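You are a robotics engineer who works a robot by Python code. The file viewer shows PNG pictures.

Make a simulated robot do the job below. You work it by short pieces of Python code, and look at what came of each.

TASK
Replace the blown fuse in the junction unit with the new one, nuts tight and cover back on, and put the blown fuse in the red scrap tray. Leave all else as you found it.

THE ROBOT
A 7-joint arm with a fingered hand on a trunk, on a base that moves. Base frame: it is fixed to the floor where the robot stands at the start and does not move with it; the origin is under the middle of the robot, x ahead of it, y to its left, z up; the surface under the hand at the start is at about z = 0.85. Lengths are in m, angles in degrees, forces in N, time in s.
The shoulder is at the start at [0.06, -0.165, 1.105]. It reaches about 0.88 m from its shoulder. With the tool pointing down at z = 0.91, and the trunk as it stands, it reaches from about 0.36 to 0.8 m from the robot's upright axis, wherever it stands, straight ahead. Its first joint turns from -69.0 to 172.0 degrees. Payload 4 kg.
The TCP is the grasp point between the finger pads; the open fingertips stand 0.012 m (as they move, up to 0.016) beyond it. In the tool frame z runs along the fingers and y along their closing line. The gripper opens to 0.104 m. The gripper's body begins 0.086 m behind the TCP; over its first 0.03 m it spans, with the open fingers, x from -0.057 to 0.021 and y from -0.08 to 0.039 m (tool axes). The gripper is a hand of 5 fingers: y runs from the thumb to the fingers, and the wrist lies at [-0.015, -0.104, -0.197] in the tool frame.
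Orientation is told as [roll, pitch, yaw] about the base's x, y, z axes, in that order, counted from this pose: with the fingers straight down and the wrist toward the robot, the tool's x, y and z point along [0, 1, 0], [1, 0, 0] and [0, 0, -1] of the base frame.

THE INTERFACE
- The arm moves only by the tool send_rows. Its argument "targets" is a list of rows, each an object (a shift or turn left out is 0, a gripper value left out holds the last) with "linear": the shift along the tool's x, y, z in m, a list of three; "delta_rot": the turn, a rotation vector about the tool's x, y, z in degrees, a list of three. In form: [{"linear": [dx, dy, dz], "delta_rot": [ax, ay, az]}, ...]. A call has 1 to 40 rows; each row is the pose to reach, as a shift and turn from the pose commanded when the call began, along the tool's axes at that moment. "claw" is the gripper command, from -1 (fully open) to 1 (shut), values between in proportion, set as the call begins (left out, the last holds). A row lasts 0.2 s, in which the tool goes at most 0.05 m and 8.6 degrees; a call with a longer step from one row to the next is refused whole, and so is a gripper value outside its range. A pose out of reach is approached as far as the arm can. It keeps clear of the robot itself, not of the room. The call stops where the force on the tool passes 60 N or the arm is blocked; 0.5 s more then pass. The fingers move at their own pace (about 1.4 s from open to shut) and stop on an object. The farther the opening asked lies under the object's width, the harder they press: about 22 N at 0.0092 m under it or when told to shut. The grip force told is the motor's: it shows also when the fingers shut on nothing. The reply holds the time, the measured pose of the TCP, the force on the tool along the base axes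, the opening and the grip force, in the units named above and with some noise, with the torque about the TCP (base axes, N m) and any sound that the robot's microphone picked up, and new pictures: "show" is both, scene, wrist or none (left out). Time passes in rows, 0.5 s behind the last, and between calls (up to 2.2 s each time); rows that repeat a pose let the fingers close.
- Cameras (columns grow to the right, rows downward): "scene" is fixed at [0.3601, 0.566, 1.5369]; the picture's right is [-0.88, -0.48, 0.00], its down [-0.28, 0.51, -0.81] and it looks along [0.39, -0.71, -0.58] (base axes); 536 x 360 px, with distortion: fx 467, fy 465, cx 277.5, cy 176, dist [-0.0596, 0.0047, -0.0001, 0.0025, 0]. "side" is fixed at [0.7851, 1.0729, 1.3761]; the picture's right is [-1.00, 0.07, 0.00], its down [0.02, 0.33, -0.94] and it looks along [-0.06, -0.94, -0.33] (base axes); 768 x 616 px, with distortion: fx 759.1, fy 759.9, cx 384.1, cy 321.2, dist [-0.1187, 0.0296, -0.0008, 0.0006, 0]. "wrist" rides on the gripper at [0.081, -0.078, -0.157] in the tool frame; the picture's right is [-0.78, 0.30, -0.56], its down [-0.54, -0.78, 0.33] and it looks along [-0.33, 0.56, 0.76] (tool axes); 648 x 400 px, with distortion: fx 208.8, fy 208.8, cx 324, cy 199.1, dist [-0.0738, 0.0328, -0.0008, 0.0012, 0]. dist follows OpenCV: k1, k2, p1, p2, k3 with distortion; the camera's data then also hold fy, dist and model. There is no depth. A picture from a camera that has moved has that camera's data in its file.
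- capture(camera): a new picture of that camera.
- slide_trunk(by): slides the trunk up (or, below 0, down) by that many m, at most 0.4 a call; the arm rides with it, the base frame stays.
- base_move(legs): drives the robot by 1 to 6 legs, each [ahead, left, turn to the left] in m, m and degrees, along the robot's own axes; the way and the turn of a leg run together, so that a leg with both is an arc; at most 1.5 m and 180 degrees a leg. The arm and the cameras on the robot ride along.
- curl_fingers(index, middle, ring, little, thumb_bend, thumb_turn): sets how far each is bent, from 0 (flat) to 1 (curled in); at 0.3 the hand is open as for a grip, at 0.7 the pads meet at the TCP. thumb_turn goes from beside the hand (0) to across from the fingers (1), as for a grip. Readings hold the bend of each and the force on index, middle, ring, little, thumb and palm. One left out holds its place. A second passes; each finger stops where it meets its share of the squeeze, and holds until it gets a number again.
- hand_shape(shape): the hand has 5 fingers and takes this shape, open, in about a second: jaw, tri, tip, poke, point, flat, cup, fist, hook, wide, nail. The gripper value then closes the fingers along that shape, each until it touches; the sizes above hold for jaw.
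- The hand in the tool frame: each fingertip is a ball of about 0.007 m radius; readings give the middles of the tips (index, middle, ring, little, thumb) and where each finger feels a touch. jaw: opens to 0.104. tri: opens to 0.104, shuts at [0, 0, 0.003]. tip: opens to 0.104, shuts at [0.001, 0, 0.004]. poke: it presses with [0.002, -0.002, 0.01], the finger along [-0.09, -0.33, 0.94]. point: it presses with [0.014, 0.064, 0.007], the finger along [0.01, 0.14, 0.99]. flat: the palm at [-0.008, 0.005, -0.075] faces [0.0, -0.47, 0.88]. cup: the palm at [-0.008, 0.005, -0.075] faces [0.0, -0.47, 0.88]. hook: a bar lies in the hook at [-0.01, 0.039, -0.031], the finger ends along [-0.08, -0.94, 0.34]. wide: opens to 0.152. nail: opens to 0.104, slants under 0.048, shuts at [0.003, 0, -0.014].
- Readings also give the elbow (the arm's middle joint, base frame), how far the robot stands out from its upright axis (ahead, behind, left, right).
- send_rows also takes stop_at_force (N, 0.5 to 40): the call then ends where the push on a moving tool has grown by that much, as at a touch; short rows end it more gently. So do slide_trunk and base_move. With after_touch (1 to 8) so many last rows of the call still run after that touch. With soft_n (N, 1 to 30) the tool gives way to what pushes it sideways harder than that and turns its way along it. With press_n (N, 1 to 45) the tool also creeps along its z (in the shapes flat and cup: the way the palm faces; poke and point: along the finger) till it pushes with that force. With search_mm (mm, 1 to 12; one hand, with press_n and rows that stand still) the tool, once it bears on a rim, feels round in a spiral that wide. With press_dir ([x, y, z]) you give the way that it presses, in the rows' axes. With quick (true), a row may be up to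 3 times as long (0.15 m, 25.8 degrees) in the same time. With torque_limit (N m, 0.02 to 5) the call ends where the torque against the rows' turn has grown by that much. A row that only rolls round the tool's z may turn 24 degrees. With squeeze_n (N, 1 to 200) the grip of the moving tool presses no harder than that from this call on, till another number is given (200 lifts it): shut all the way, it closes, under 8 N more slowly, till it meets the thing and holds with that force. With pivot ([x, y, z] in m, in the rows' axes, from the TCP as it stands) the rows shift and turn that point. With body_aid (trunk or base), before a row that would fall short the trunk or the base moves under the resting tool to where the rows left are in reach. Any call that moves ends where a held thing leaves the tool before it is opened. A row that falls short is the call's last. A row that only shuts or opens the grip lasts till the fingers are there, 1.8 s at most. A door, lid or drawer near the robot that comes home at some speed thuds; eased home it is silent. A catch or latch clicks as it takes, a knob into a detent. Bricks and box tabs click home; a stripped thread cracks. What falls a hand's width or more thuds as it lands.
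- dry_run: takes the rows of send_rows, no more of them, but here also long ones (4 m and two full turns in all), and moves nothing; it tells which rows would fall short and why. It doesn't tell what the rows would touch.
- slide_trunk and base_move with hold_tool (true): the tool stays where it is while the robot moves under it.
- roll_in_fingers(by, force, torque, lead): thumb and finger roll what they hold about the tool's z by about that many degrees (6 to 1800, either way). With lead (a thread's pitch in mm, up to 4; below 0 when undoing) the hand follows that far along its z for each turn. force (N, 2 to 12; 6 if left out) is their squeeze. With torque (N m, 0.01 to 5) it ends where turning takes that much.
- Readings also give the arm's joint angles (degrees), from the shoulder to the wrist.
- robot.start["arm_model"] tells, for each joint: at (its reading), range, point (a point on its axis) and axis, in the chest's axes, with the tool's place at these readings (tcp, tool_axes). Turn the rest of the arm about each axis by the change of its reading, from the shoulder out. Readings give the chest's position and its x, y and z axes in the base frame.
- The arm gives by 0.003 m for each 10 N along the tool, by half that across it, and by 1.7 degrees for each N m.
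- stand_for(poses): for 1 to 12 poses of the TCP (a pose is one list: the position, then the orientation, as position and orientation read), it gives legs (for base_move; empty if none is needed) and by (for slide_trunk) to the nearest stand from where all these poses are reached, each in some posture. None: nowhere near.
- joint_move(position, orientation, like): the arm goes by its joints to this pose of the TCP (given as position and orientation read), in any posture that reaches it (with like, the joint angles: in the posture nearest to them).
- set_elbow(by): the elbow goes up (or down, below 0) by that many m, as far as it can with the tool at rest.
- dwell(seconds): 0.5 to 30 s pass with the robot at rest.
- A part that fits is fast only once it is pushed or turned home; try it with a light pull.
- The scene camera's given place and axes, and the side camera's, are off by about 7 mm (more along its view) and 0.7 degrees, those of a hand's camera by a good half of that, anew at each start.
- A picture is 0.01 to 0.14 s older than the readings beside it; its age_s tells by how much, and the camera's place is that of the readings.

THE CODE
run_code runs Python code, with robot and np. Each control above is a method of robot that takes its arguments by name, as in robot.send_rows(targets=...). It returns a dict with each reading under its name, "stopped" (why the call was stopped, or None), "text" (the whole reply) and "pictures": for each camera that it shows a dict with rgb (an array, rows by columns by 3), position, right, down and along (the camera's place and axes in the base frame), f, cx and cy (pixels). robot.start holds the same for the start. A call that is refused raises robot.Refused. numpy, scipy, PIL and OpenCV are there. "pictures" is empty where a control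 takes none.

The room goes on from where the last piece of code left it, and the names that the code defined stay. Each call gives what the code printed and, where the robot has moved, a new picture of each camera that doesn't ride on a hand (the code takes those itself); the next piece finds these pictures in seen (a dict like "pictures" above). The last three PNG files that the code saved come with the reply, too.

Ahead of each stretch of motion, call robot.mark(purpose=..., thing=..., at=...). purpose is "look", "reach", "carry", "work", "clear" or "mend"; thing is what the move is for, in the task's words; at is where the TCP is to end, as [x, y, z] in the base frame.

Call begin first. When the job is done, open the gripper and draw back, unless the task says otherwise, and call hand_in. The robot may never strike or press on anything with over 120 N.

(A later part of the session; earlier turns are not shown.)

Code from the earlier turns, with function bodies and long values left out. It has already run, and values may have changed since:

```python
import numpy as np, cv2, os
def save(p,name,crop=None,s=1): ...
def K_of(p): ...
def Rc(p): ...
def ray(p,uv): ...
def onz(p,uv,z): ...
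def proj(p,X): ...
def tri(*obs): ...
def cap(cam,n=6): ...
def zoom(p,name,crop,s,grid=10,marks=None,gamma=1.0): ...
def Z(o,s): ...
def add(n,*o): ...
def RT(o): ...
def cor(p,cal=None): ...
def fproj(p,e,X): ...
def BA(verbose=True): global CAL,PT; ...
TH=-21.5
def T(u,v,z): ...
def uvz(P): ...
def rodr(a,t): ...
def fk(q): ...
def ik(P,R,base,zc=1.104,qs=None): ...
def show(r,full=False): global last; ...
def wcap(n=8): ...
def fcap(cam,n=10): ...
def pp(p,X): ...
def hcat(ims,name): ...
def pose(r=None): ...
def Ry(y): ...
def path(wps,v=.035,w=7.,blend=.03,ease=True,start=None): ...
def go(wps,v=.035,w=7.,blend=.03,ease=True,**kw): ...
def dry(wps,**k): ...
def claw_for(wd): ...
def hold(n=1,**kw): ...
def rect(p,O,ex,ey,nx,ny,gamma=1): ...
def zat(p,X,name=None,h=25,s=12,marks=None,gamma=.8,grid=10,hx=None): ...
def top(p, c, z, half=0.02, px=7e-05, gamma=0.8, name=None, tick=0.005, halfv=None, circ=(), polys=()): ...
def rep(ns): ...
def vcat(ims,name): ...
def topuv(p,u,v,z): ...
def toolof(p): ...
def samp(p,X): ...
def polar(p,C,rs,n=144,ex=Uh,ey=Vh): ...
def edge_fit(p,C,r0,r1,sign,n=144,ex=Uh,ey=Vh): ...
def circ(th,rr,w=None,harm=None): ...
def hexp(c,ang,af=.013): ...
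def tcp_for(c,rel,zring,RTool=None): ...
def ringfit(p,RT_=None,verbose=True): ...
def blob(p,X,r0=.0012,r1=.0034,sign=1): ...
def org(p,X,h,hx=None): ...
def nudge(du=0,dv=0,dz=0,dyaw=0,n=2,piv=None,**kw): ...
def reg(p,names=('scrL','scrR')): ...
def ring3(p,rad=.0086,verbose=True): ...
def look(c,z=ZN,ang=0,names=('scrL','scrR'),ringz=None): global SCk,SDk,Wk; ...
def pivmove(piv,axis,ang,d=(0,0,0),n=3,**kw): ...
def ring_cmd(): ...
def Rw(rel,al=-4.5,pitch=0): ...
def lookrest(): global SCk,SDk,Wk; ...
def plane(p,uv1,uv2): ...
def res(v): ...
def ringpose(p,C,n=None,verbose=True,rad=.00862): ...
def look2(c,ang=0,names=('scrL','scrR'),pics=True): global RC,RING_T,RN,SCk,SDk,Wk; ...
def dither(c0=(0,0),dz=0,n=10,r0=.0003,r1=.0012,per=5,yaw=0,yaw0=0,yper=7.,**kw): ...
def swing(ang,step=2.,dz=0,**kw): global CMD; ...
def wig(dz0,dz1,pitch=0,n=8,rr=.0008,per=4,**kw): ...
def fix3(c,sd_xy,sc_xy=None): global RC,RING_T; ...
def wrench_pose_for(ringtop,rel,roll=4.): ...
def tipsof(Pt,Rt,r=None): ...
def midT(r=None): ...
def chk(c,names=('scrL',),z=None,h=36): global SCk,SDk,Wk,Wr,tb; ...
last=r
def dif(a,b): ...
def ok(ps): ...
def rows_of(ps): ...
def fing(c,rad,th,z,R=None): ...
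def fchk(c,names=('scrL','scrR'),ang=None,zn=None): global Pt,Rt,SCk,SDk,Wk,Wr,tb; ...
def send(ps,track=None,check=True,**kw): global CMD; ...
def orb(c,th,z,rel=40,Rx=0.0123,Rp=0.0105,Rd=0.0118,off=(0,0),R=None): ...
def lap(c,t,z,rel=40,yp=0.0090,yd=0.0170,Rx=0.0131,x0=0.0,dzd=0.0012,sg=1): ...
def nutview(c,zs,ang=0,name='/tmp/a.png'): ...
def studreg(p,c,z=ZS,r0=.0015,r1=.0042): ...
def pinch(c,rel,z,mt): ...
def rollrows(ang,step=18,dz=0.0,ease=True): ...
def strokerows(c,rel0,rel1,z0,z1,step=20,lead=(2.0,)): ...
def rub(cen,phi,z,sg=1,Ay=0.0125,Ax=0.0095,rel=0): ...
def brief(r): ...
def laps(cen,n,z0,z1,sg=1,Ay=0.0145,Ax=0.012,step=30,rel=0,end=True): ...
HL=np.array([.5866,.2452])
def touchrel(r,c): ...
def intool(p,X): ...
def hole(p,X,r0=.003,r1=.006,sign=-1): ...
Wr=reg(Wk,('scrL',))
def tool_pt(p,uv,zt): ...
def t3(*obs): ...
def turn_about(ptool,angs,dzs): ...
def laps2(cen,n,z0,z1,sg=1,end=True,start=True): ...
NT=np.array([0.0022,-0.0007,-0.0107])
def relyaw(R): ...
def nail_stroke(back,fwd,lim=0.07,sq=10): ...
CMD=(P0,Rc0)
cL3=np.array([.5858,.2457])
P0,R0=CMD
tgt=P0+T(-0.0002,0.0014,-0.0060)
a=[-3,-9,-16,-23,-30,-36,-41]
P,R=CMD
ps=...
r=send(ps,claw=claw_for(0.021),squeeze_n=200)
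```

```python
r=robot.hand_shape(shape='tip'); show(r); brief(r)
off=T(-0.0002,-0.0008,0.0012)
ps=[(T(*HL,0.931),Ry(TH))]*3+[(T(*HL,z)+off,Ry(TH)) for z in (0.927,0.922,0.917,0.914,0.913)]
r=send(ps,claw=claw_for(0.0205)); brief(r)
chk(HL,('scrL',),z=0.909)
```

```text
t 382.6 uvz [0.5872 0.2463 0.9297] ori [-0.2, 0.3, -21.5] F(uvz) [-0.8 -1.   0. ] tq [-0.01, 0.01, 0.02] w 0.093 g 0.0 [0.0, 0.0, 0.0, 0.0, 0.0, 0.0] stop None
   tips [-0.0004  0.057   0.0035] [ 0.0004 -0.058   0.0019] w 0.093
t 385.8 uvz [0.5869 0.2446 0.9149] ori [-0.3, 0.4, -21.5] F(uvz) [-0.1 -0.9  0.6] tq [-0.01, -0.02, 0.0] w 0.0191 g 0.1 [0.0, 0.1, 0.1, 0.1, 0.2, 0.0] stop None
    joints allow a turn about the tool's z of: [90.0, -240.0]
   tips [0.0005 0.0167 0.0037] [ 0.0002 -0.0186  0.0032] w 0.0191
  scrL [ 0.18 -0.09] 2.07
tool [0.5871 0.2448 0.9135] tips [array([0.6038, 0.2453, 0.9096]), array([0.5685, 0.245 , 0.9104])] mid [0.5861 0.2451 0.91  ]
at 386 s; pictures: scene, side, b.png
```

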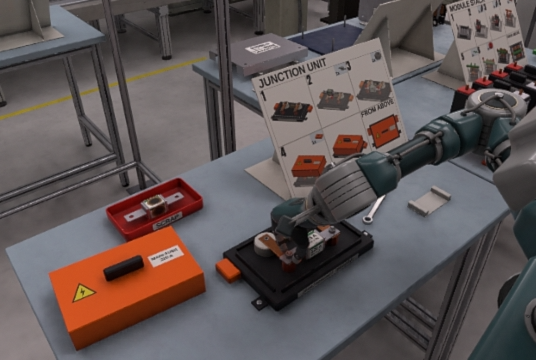

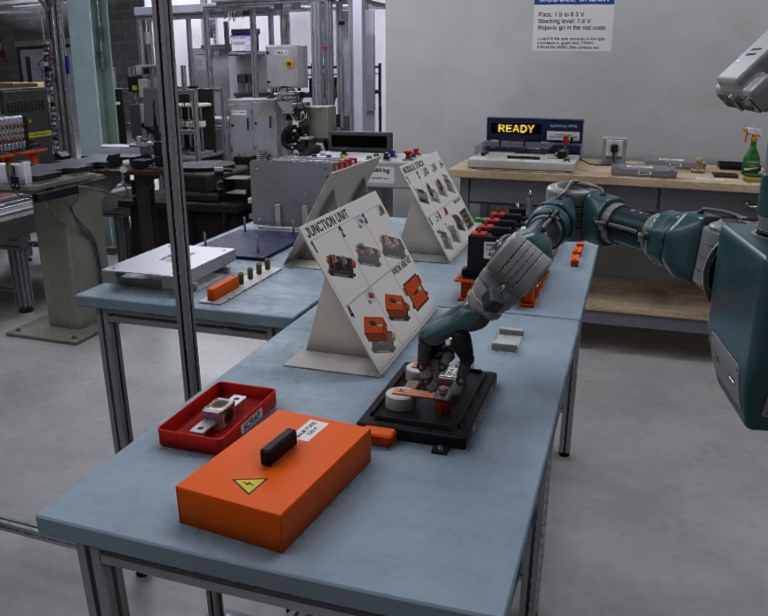

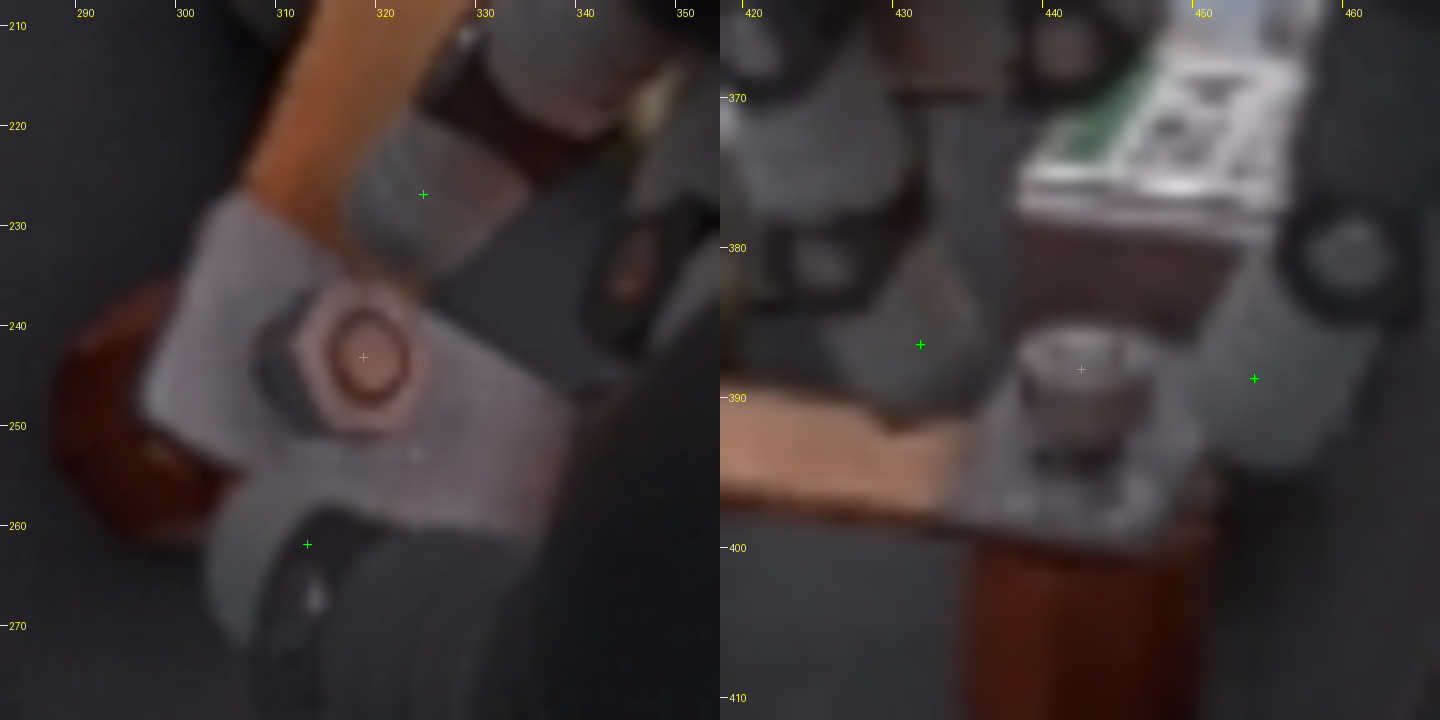

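```python
robot.mark(purpose='work',thing='left nut',at=[float(x) for x in T(*HL,0.912)])
r=send(laps2(HL,3,0.9132,0.9124,sg=-1),stop_at_force=None) if False else send(laps2(HL,3,0.9132,0.9124,sg=-1)); brief(r)
chk(HL,('scrL',),z=0.909)
nutview(cL3,[0.911,0.9095,0.908])
```

```text
t 393.9 uvz [0.587  0.2451 0.9122] ori [-0.2, 0.3, -21.5] F(uvz) [-1.3  0.8  0.2] tq [0.02, 0.03, -0.01] w 0.0183 g 0.1 [0.0, 0.0, 0.0, 0.0, 1.6, 0.0] stop None
    touch: [-, -, -, -, [0.0013, -0.0082, 0.0027]] | joints allow a turn about the tool's z of: [90.0, -240.0]
   tips [0.0001 0.0163 0.0041] [ 0.005  -0.0124  0.002 ] w 0.0183
  scrL [ 0.34 -0.86] 2.01
tool [0.5873 0.2466 0.9121] tips [array([0.6036, 0.2467, 0.908 ]), array([0.5749, 0.2516, 0.9102])] mid [0.5893 0.2491 0.9091]
at 394 s; pictures: scene, side, b.png, a.png
```

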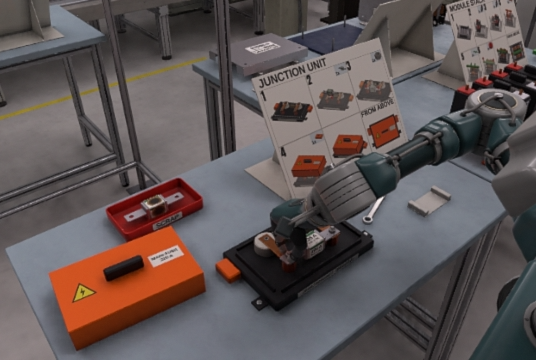

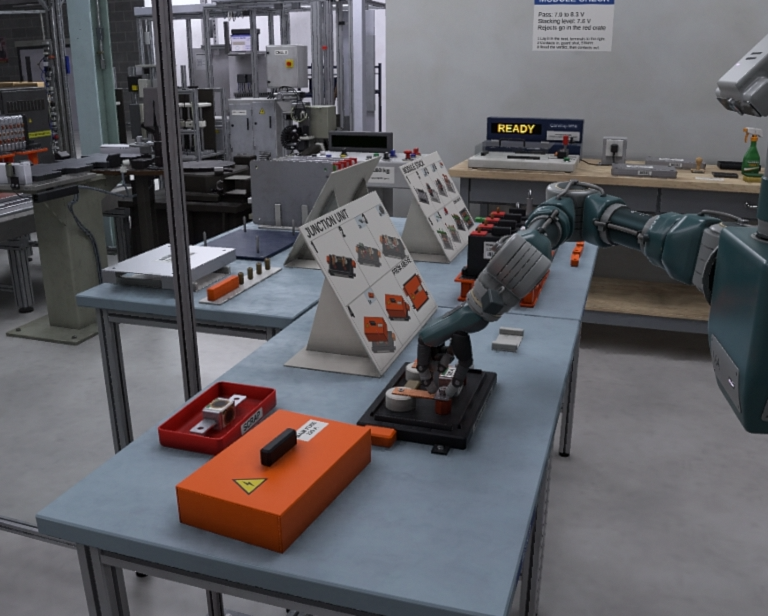

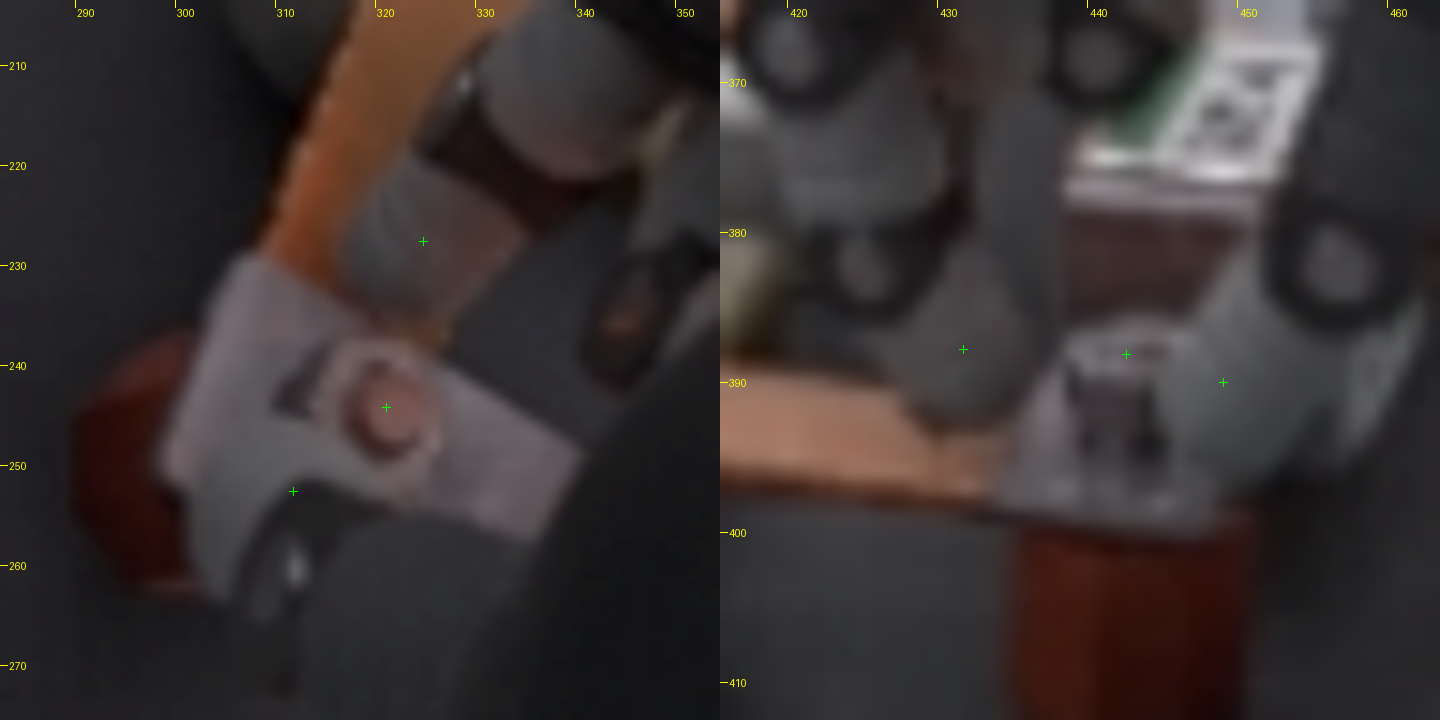

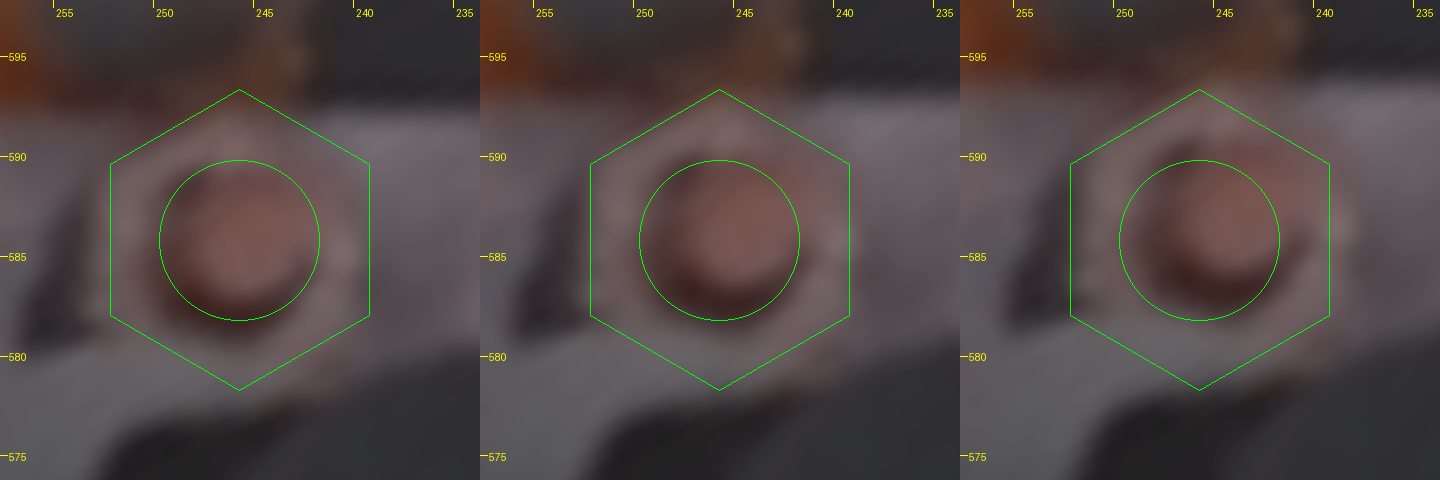

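```python
r=send(laps2(HL,3,0.9124,0.9120,sg=-1,end=False)); brief(r)
r=send(laps2(HL,3,0.9120,0.9117,sg=-1,start=False)); brief(r)
chk(HL,('scrL',),z=0.909)
nutview(cL3,[0.908,0.9068,0.9055])
```

```text
t 401.8 uvz [0.5893 0.2574 0.9119] ori [-0.4, 0.4, -21.5] F(uvz) [-1.1 -0.8  0. ] tq [0.0, 0.01, 0.01] w 0.0201 g 0.0 [0.1, 0.1, 0.0, 0.0, 1.2, 0.1] stop None
    touch: [-, -, -, -, [0.0006, -0.0135, 0.0107]] | joints allow a turn about the tool's z of: [90.0, -240.0]
   tips [0.0001 0.0163 0.0041] [ 0.0051 -0.0112  0.0013] w 0.0201
t 409.7 uvz [0.587  0.246  0.9106] ori [-0.2, 0.2, -21.4] F(uvz) [-1.5  1.3  1.5] tq [0.05, -0.01, -0.03] w 0.0205 g 0.1 [0.1, 0.0, 0.1, 0.0, 2.6, 0.0] stop None
    touch: [-, -, -, -, [0.0051, -0.0091, 0.006]] | joints allow a turn about the tool's z of: [90.0, -240.0]
   tips [0.0005 0.0167 0.004 ] [ 0.0051 -0.0112  0.0013] w 0.0205
  scrL [ 0.13 -0.4 ] 2.0
tool [0.587  0.2468 0.9116] tips [array([0.6036, 0.2473, 0.9075]), array([0.5757, 0.2518, 0.9104])] mid [0.5897 0.2496 0.909 ]
at 410 s; pictures: scene, side, b.png, a.png
```

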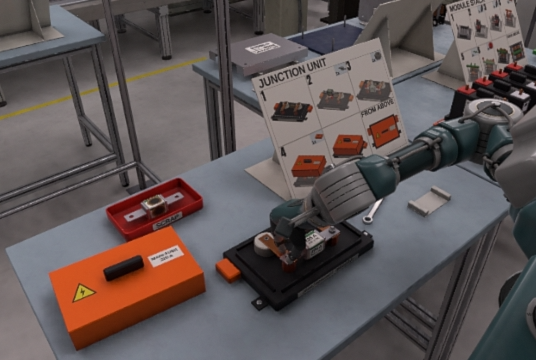

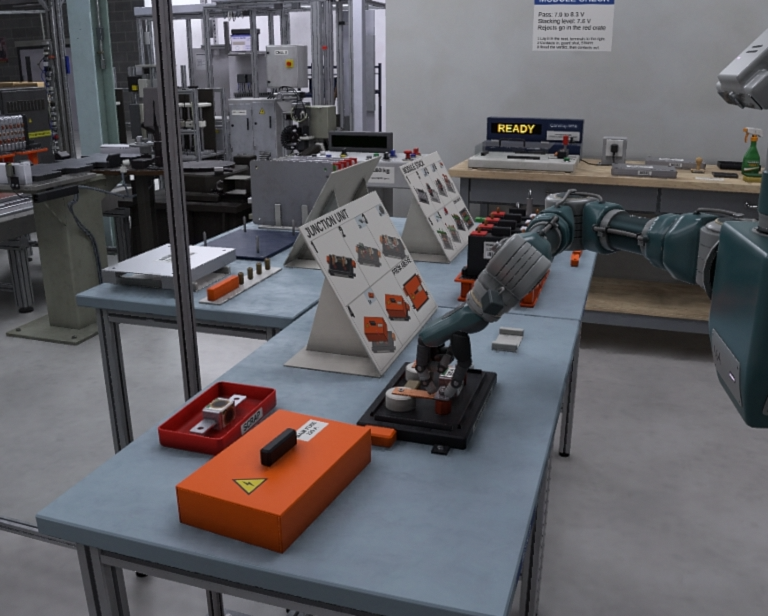

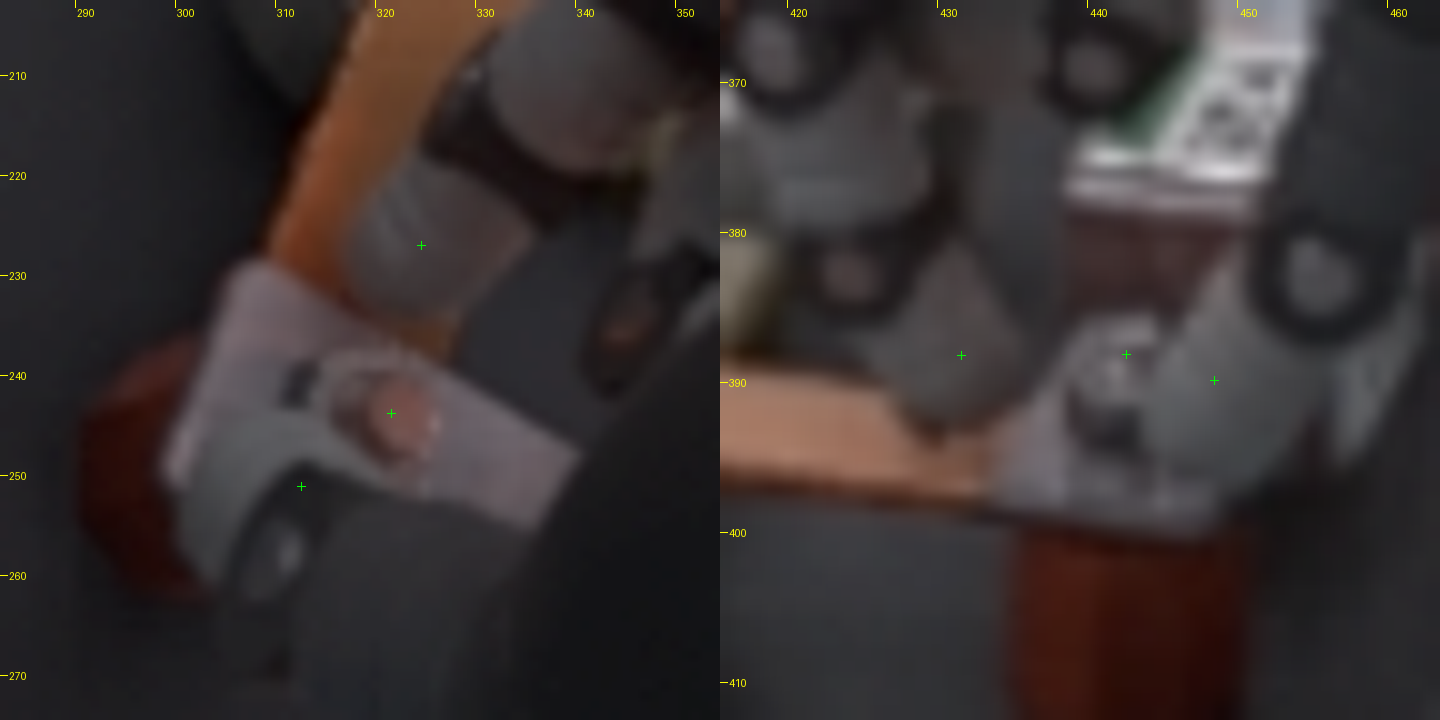

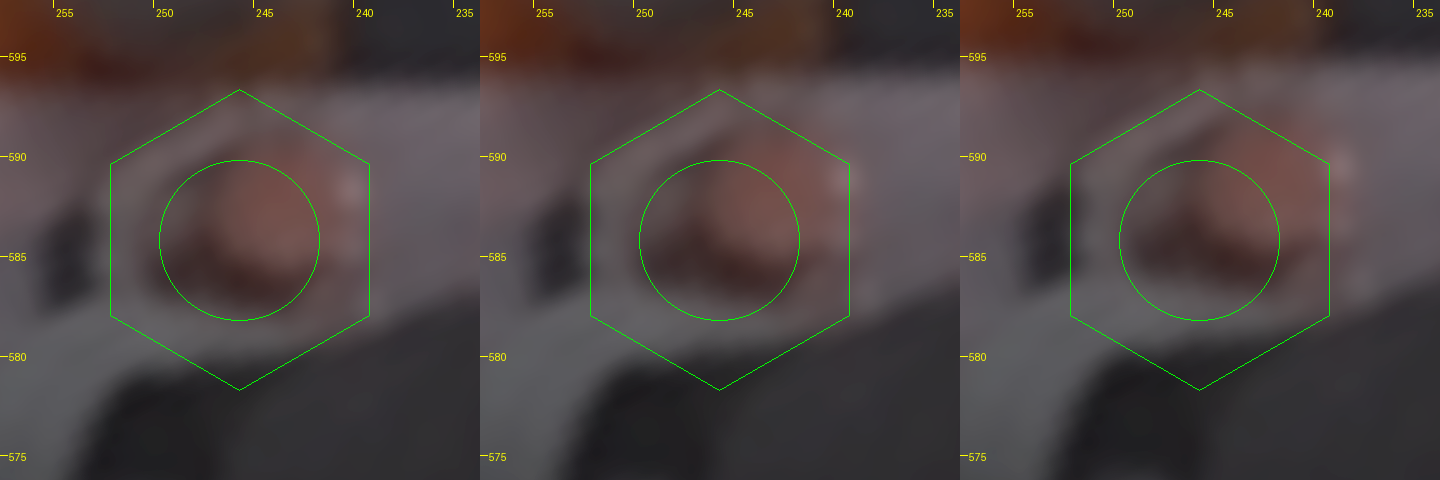

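```python
print(last['text'])
print(uvz(CMD[0]))
hcat([top(Wr,cL3,z,half=0.016,px=6e-5,polys=[hexp(cL3,6)],circ=[(*cL3,0.004)],gamma=.6) for z in (0.9075,0.9055)],'/tmp/a.png')
```

```text
clock: 409.7
position: [0.6363, 0.0138, 0.9106]
orientation: [-0.2, 0.2, -21.4]
wrist_force: [-0.9, 1.8, 1.5]
torque: [0.05, -0.01, -0.03]
gripper_width: 0.0205
finger_force: 0.1
shape: tip
bend: [0.62, 0.93, 0.95, 0.96, 0.63, 0.99]
finger forces: [0.1, 0.0, 0.1, 0.0, 2.6, 0.0]
fingertips: [[0.0005, 0.0167, 0.004], [-0.0089, -0.0035, -0.0463], [-0.0252, -0.0076, -0.0556], [-0.0363, -0.0082, -0.0619], [0.0051, -0.0112, 0.0013]]
touch: [-, -, -, -, [0.0051, -0.0091, 0.006]]
joint angles: [88.4, 54.5, -91.5, 130.7, 50.7, -85.9, 86.6]
elbow: [0.3742, -0.2346, 1.1188]
joints allow a turn about the tool's z of: [90.0, -240.0]
trunk travel left (down, up): [-0.621, 0.289]
robot x, y, heading: [0.2056, 0.2462, -12.8]
stands out: [0.521, 0.24, 0.24, 0.497]
chest position: [0.2018, 0.2424, 1.1251]
chest axes: [[0.9751, -0.2219, -0.0018], [0.222, 0.9751, 0.0025], [0.0012, -0.0028, 1.0]]
[0.5866 0.2452 0.9117]
at 410 s; pictures: a.png
```

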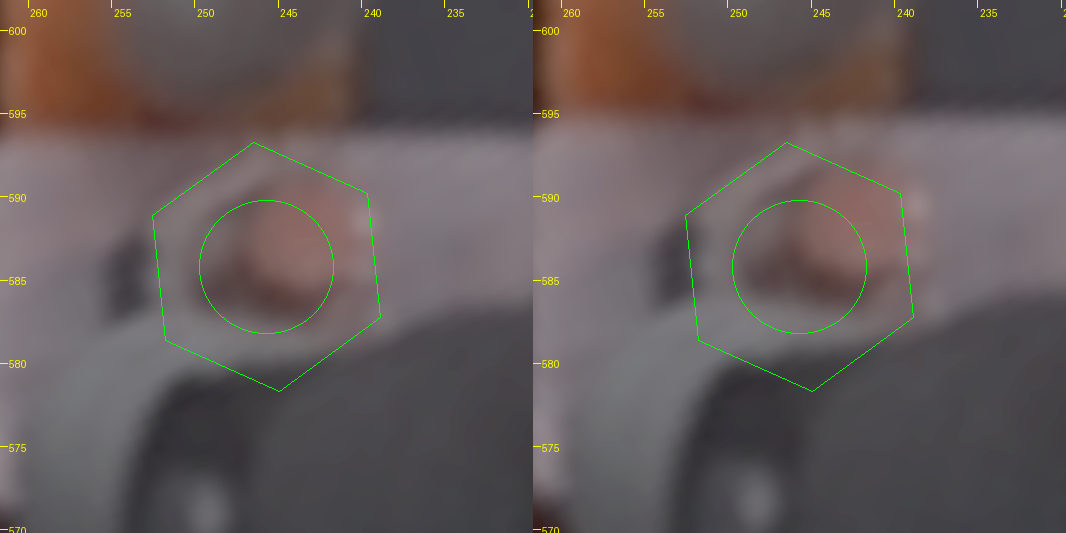

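```python
ps=[(T(HL[0]-0.0005,HL[1]+0.002,0.9138),Ry(TH))]+laps2(HL,3,0.9132,0.9128,sg=-1)
r=send(ps); brief(r)
chk(HL,('scrL',),z=0.909)
hcat([top(Wr,cL3,z,half=0.013,px=6e-5,polys=[hexp(cL3,6)],circ=[(*cL3,0.004)],gamma=.6) for z in (0.9075,0.9065,0.9055)],'/tmp/a.png')
```

```text
t 418.0 uvz [0.5862 0.2465 0.9128] ori [-0.2, 0.2, -21.5] F(uvz) [-0.7  2.4  0.8] tq [0.02, 0.02, -0.03] w 0.0187 g 0.1 [0.0, 0.0, 0.0, 0.1, 2.0, 0.0] stop None
    touch: [-, -, -, -, [0.0033, -0.007, 0.005]] | joints allow a turn about the tool's z of: [90.0, -240.0]
   tips [-0.0006  0.0155  0.004 ] [ 0.0051 -0.0116  0.0015] w 0.0187
  scrL [0.26 0.17] 2.03
tool [0.5867 0.2465 0.913 ] tips [array([0.6022, 0.2459, 0.9089]), array([0.5751, 0.2516, 0.9116])] mid [0.5887 0.2488 0.9102]
at 418 s; pictures: scene, side, b.png, a.png
```

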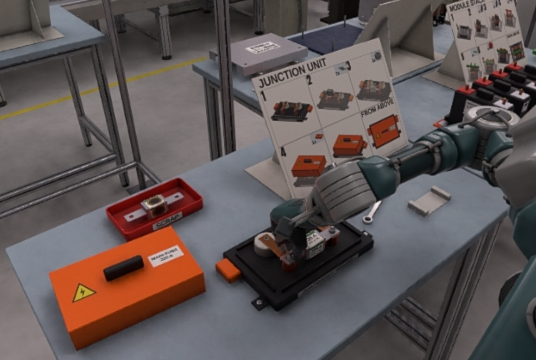

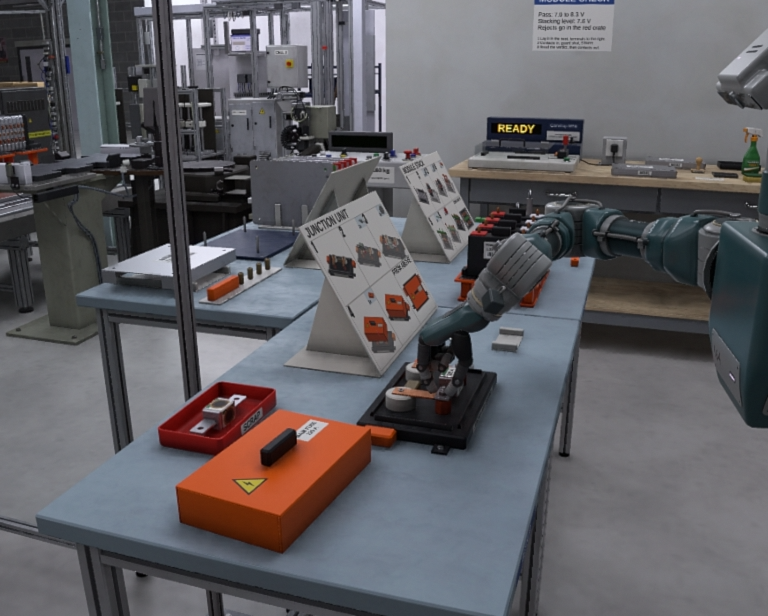

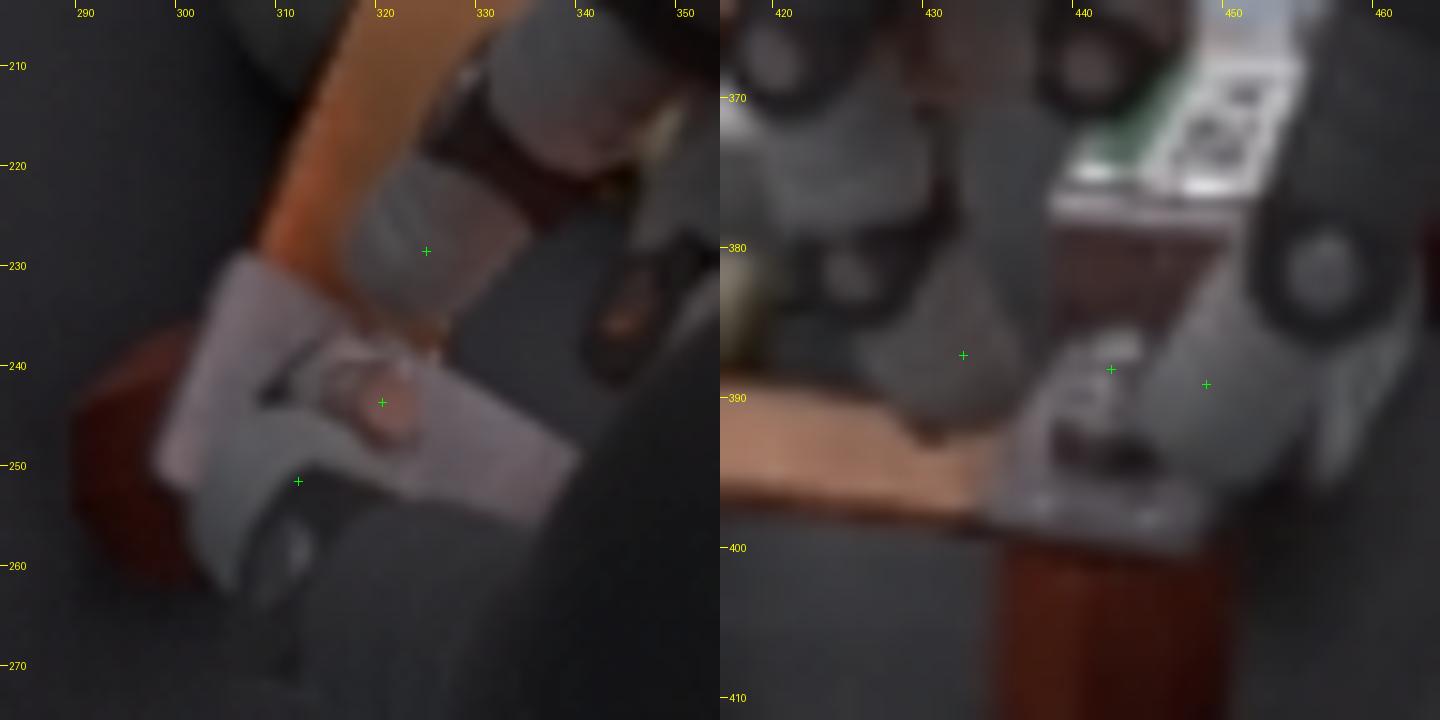

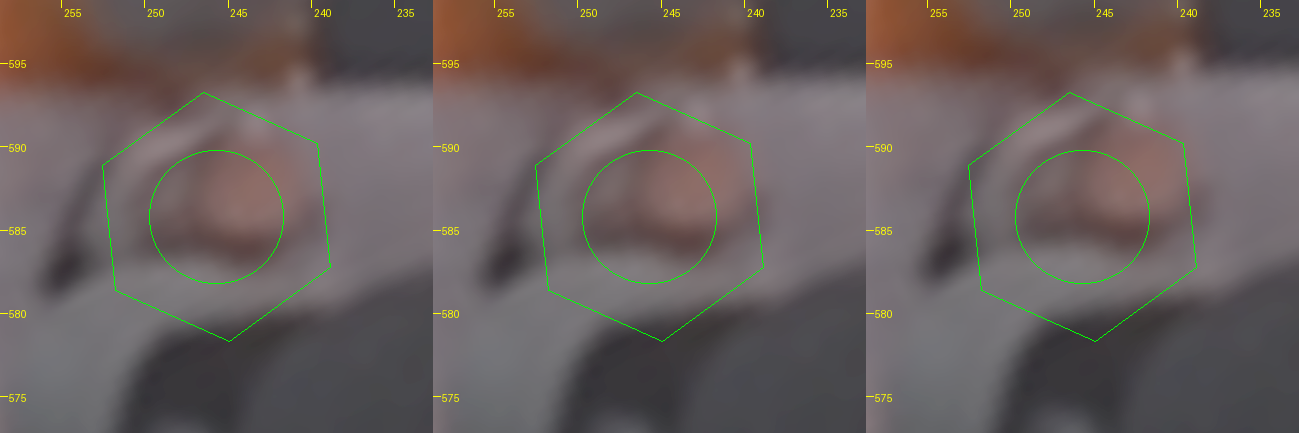

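```python
Pn,Rn=pinch(HL,20,0.932,np.array([NT[0],NT[1],0]))
robot.mark(purpose='reach',thing='left nut',at=[float(x) for x in pinch(HL,20,0.896,np.array([NT[0],NT[1],0]))[0]])
r=go([(T(HL[0]-0.001,HL[1]+0.001,0.921),Ry(TH+2)),(Pn,Rn)],v=.008,w=7.,blend=.004); brief(r)
r=robot.hand_shape(shape='nail'); show(r); brief(r)
chk(HL,('scrL',),z=0.909)
hcat([top(Wr,cL3,z,half=0.013,px=6e-5,polys=[hexp(cL3,6)],circ=[(*cL3,0.004)],gamma=.6) for z in (0.911,0.9065,0.9055)],'/tmp/a.png')
```

```text
t 419.5 uvz [0.5898 0.2438 0.9322] ori [-0.2, 0.5, -1.3] F(uvz) [ 0.5  0.2 -0.3] tq [-0.02, 0.01, 0.01] w 0.0195 g 0.1 [0.0, 0.0, 0.1, 0.0, 0.0, 0.0] stop None
    joints allow a turn about the tool's z of: [110.0, -220.0]
   tips [-0.0006  0.0155  0.004 ] [-0.0004 -0.0182  0.0033] w 0.0195
t 420.4 uvz [0.5895 0.244  0.932 ] ori [-0.1, 0.5, -1.4] F(uvz) [-0.4  0.1  0.1] tq [0.01, -0.02, -0.03] w 0.0985 g 0.0 [0.0, 0.0, 0.1, 0.0, 0.1, 0.0] stop None
   tips [0.0001 0.0587 0.002 ] [ 0.0002 -0.0594  0.0019] w 0.0985
  scrL [ 0.11 -0.75] 2.05
tool [0.5884 0.2448 0.9319] tips [array([0.6434, 0.2652, 0.9294]), array([0.5326, 0.2245, 0.9305])] mid [0.588  0.2449 0.9299]
at 420 s; pictures: scene, side, b.png, a.png
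```

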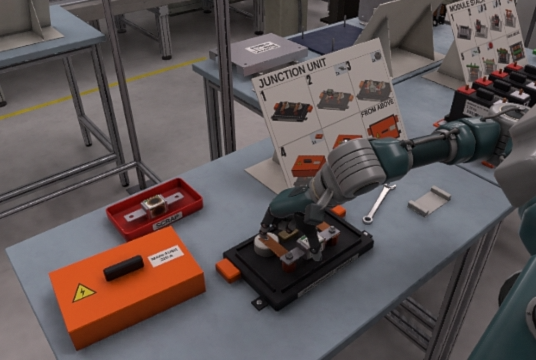

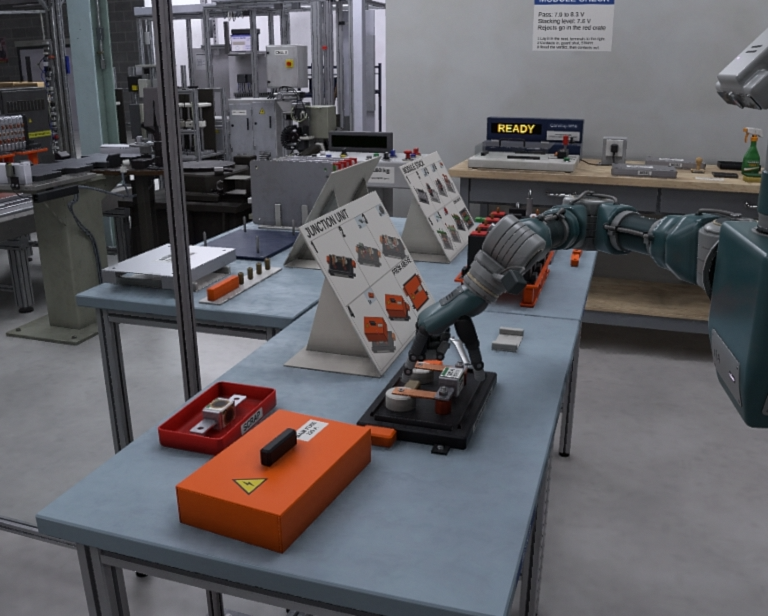

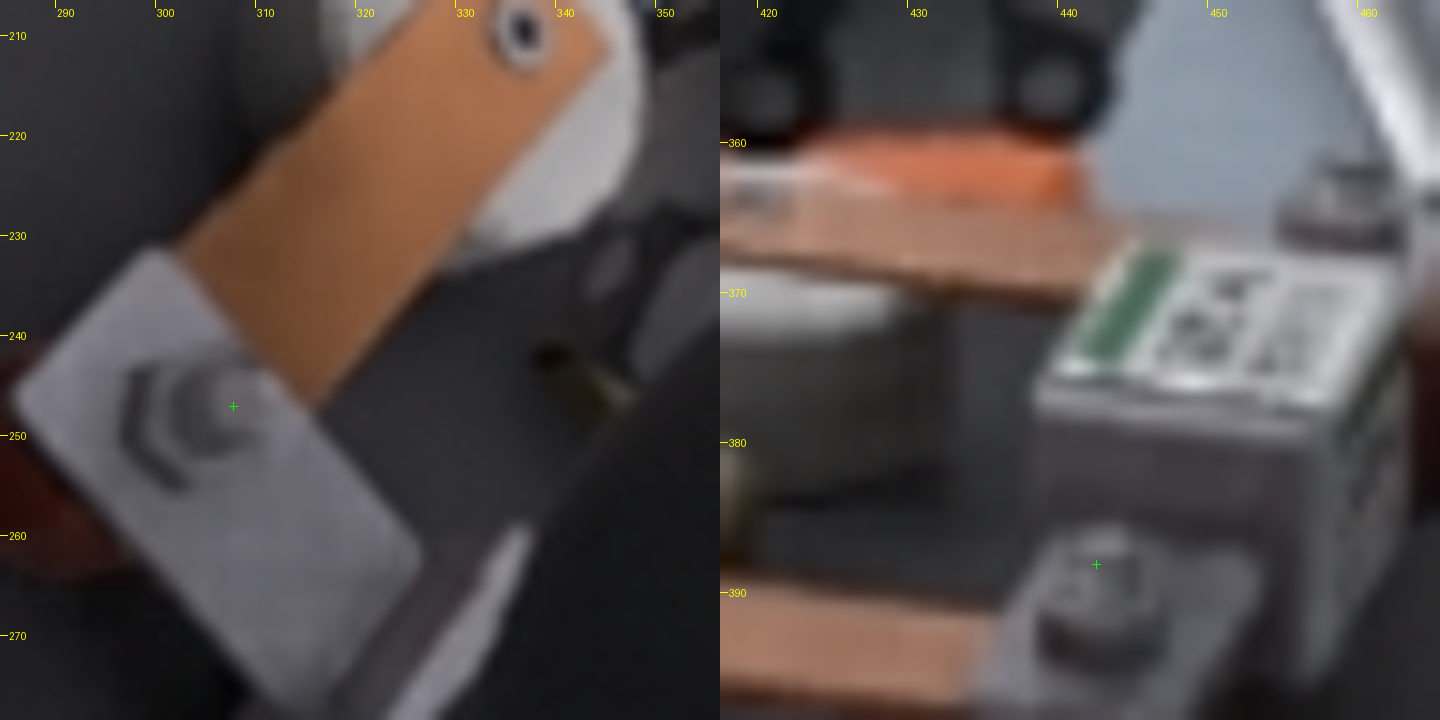

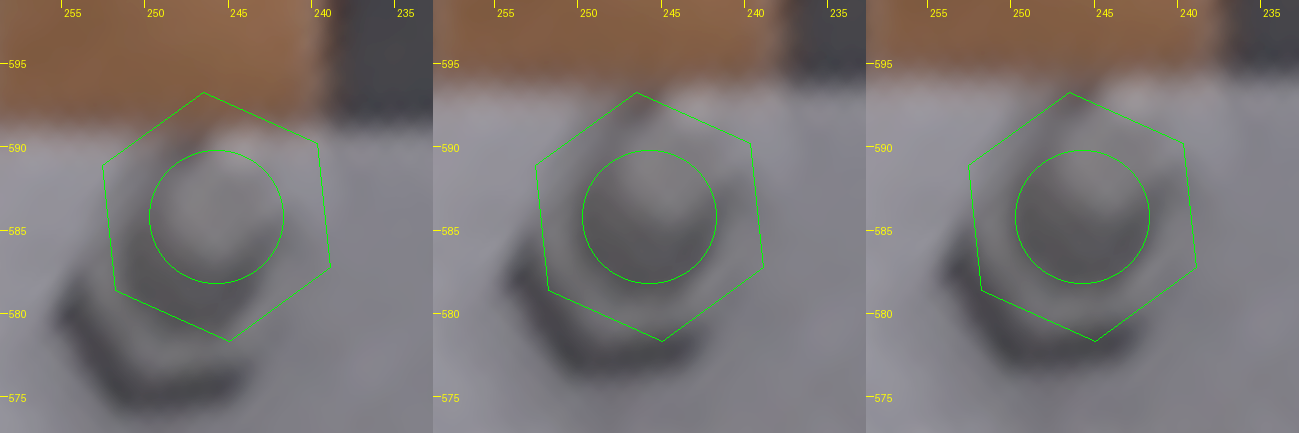

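```python
nt=np.array([NT[0],NT[1],0]); hc=(HL[0]-0.0008,HL[1]-0.0004)
ps=[pinch(hc,a,z,nt) for a,z in ((18,.932),(15,.932),(12,.931),(9,.929),(6,.925),(4,.918),(4,.910),(4,.903),(4,.900))]
r=send(ps,claw=claw_for(0.019),squeeze_n=200); brief(r)
r=send([pinch(hc,4,z,nt) for z in (.8985,.897,.896,.895,.894)],stop_at_force=2.5); brief(r)
print(uvz(CMD[0]))
chk(HL,('scrL',),z=0.9055)
```

```text
t 422.6 uvz [0.587  0.2433 0.9004] ori [-0.1, 0.9, -17.3] F(uvz) [-0.2  0.9 -0.4] tq [0.03, 0.03, 0.04] w 0.019 g 0.0 [0.1, 0.1, 0.0, 0.0, 0.1, 0.0] stop None
    joints allow a turn about the tool's z of: [90.0, -240.0]
   tips [ 0.0024  0.0151 -0.0144] [ 0.002  -0.0164 -0.0149] w 0.019
t 424.0 uvz [0.5871 0.2432 0.8933] ori [-0.1, 0.9, -17.3] F(uvz) [ 0.3 -0.7  0.5] tq [0.0, 0.03, -0.01] w 0.0193 g 0.1 [0.0, 0.1, 0.0, 0.0, 0.8, 0.1] stop None
    touch: [-, -, -, -, [-0.0021, -0.0122, -0.0082]] | joints allow a turn about the tool's z of: [90.0, -240.0]
   tips [ 0.0027  0.0168 -0.0134] [ 0.002  -0.0164 -0.0149] w 0.0193
[0.58665176 0.24265419 0.894     ]
  scrL [ 0.53 -1.  ] 1.66
tool [0.5867 0.2429 0.8947] tips [array([0.6034, 0.2469, 0.9079]), array([0.5704, 0.2437, 0.9099])] mid [0.5869 0.2453 0.9089]
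at 424 s; pictures: scene, side, b.png
```

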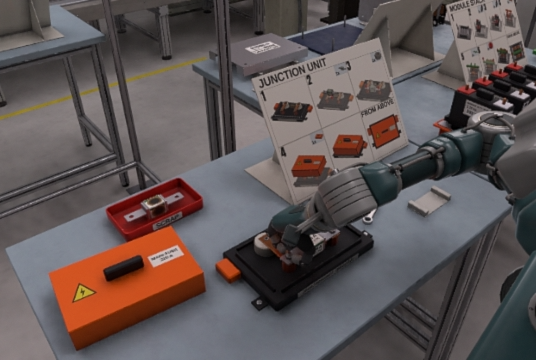

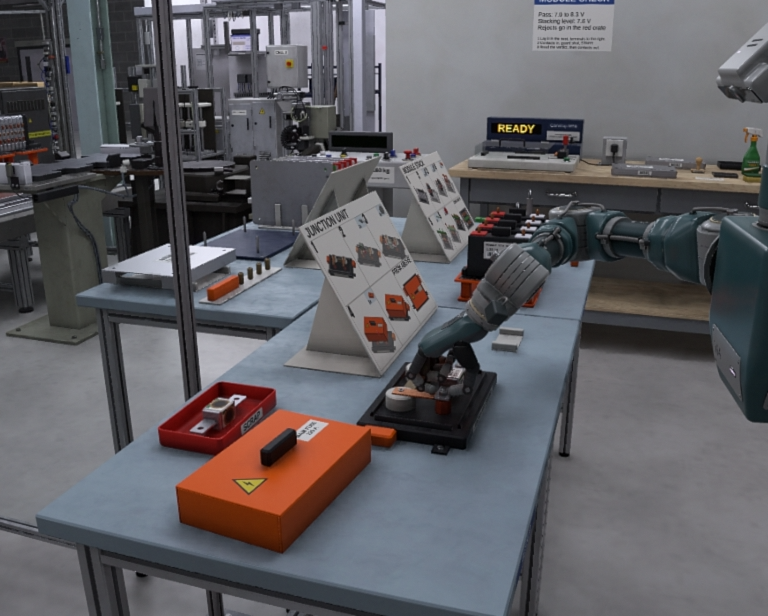

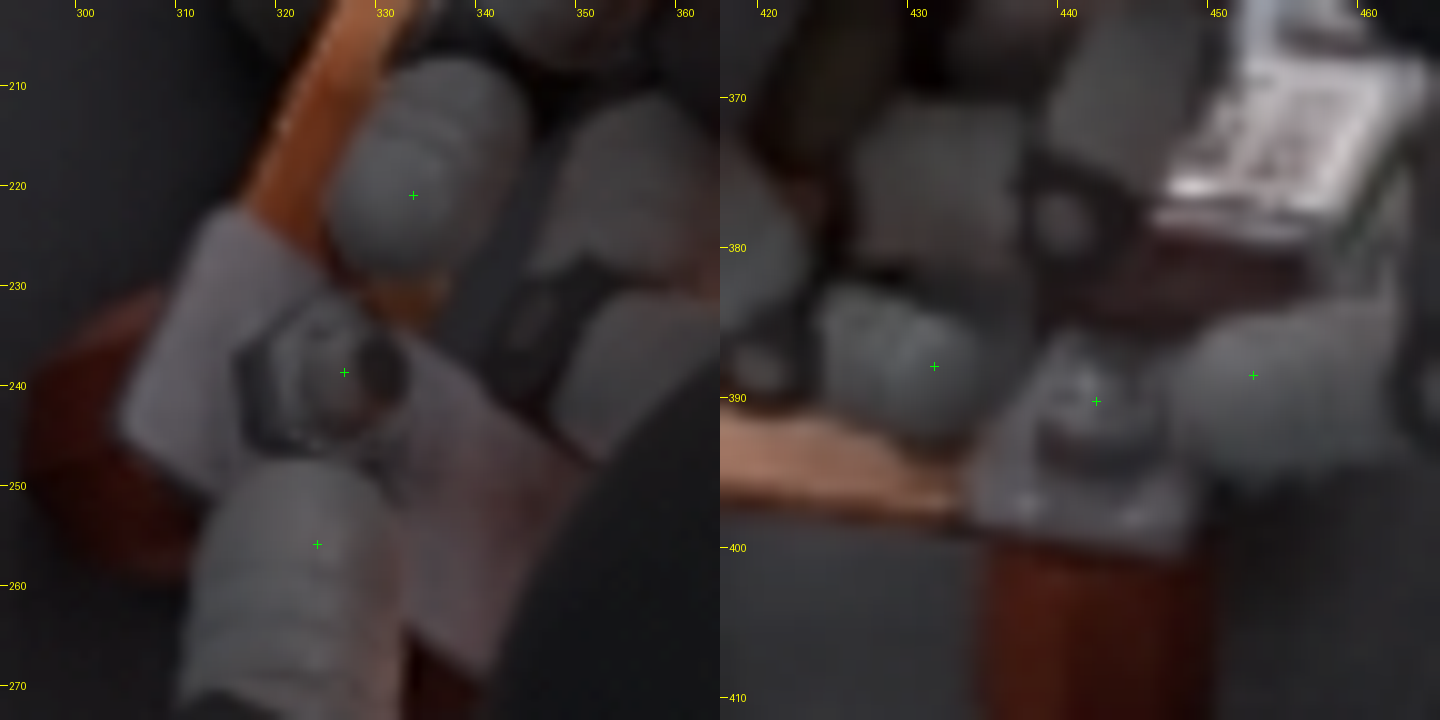

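```python
robot.mark(purpose='work',thing='left nut',at=[float(x) for x in CMD[0]+[0,0,.0017]])
P,R=CMD
r=send([(P+T(-0.0004,0.0002,0.0018),R)]*2,claw=1,squeeze_n=10); 
if r['finger_force']<8: r=send([CMD],claw=1,squeeze_n=10)
brief(r)
a=[-3,-9,-16,-23,-30,-36,-42,-46]
r=send(turn_about(NT,a,[0]*len(a)),torque_limit=0.07); brief(r); print(relyaw(pose(r)[1]))
chk(HL,('scrL',),z=0.9055)
hcat([top(Wr,cL3,z,half=0.013,px=6e-5,polys=[hexp(cL3,6)],circ=[(*cL3,0.004)],gamma=.6) for z in (0.9055,0.902)],'/tmp/a.png')
```

```text
t 424.9 uvz [0.5875 0.2422 0.8961] ori [-0.1, 0.9, -17.3] F(uvz) [ 3.3 -0.7 -1. ] tq [0.03, 0.0, 0.01] w 0.0141 g 9.4 [6.3, 0.0, 0.1, 0.0, 2.9, 0.1] stop None
    touch: [[-0.0014, 0.0101, -0.007], -, -, -, [0.0011, -0.0071, -0.0132]] | joints allow a turn about the tool's z of: [90.0, -240.0]
   tips [ 0.0025  0.0146 -0.0128] [ 0.003  -0.013  -0.0147] w 0.0141
t 426.1 uvz [0.586  0.2421 0.8957] ori [-0.4, 0.6, -26.5] F(uvz) [ 0.9 -0.8  2. ] tq [-0.01, 0.0, -0.02] w 0.0117 g 9.9 [7.2, 0.1, 0.1, 0.1, 6.5, 0.0] stop stopped in row 4: the torque grew by the amount asked; the commanded pose is now the measured one
    touch: [[0.0014, 0.0056, -0.0095], -, -, -, [0.002, -0.0069, -0.0113]] | joints allow a turn about the tool's z of: [80.0, -250.0] | stopped in row 4: the torque grew by the amount asked; the commanded pose is now the measured one
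   tips [ 0.0046  0.0109 -0.0141] [ 0.003  -0.013  -0.0147] w 0.0117
-5.0
  scrL [-0.39  0.61] 1.98
tool [0.5869 0.2428 0.8949] tips [array([0.5983, 0.2465, 0.9089]), array([0.5744, 0.247 , 0.9096])] mid [0.5863 0.2468 0.9093]
at 426 s; pictures: scene, side, b.png, a.png
```

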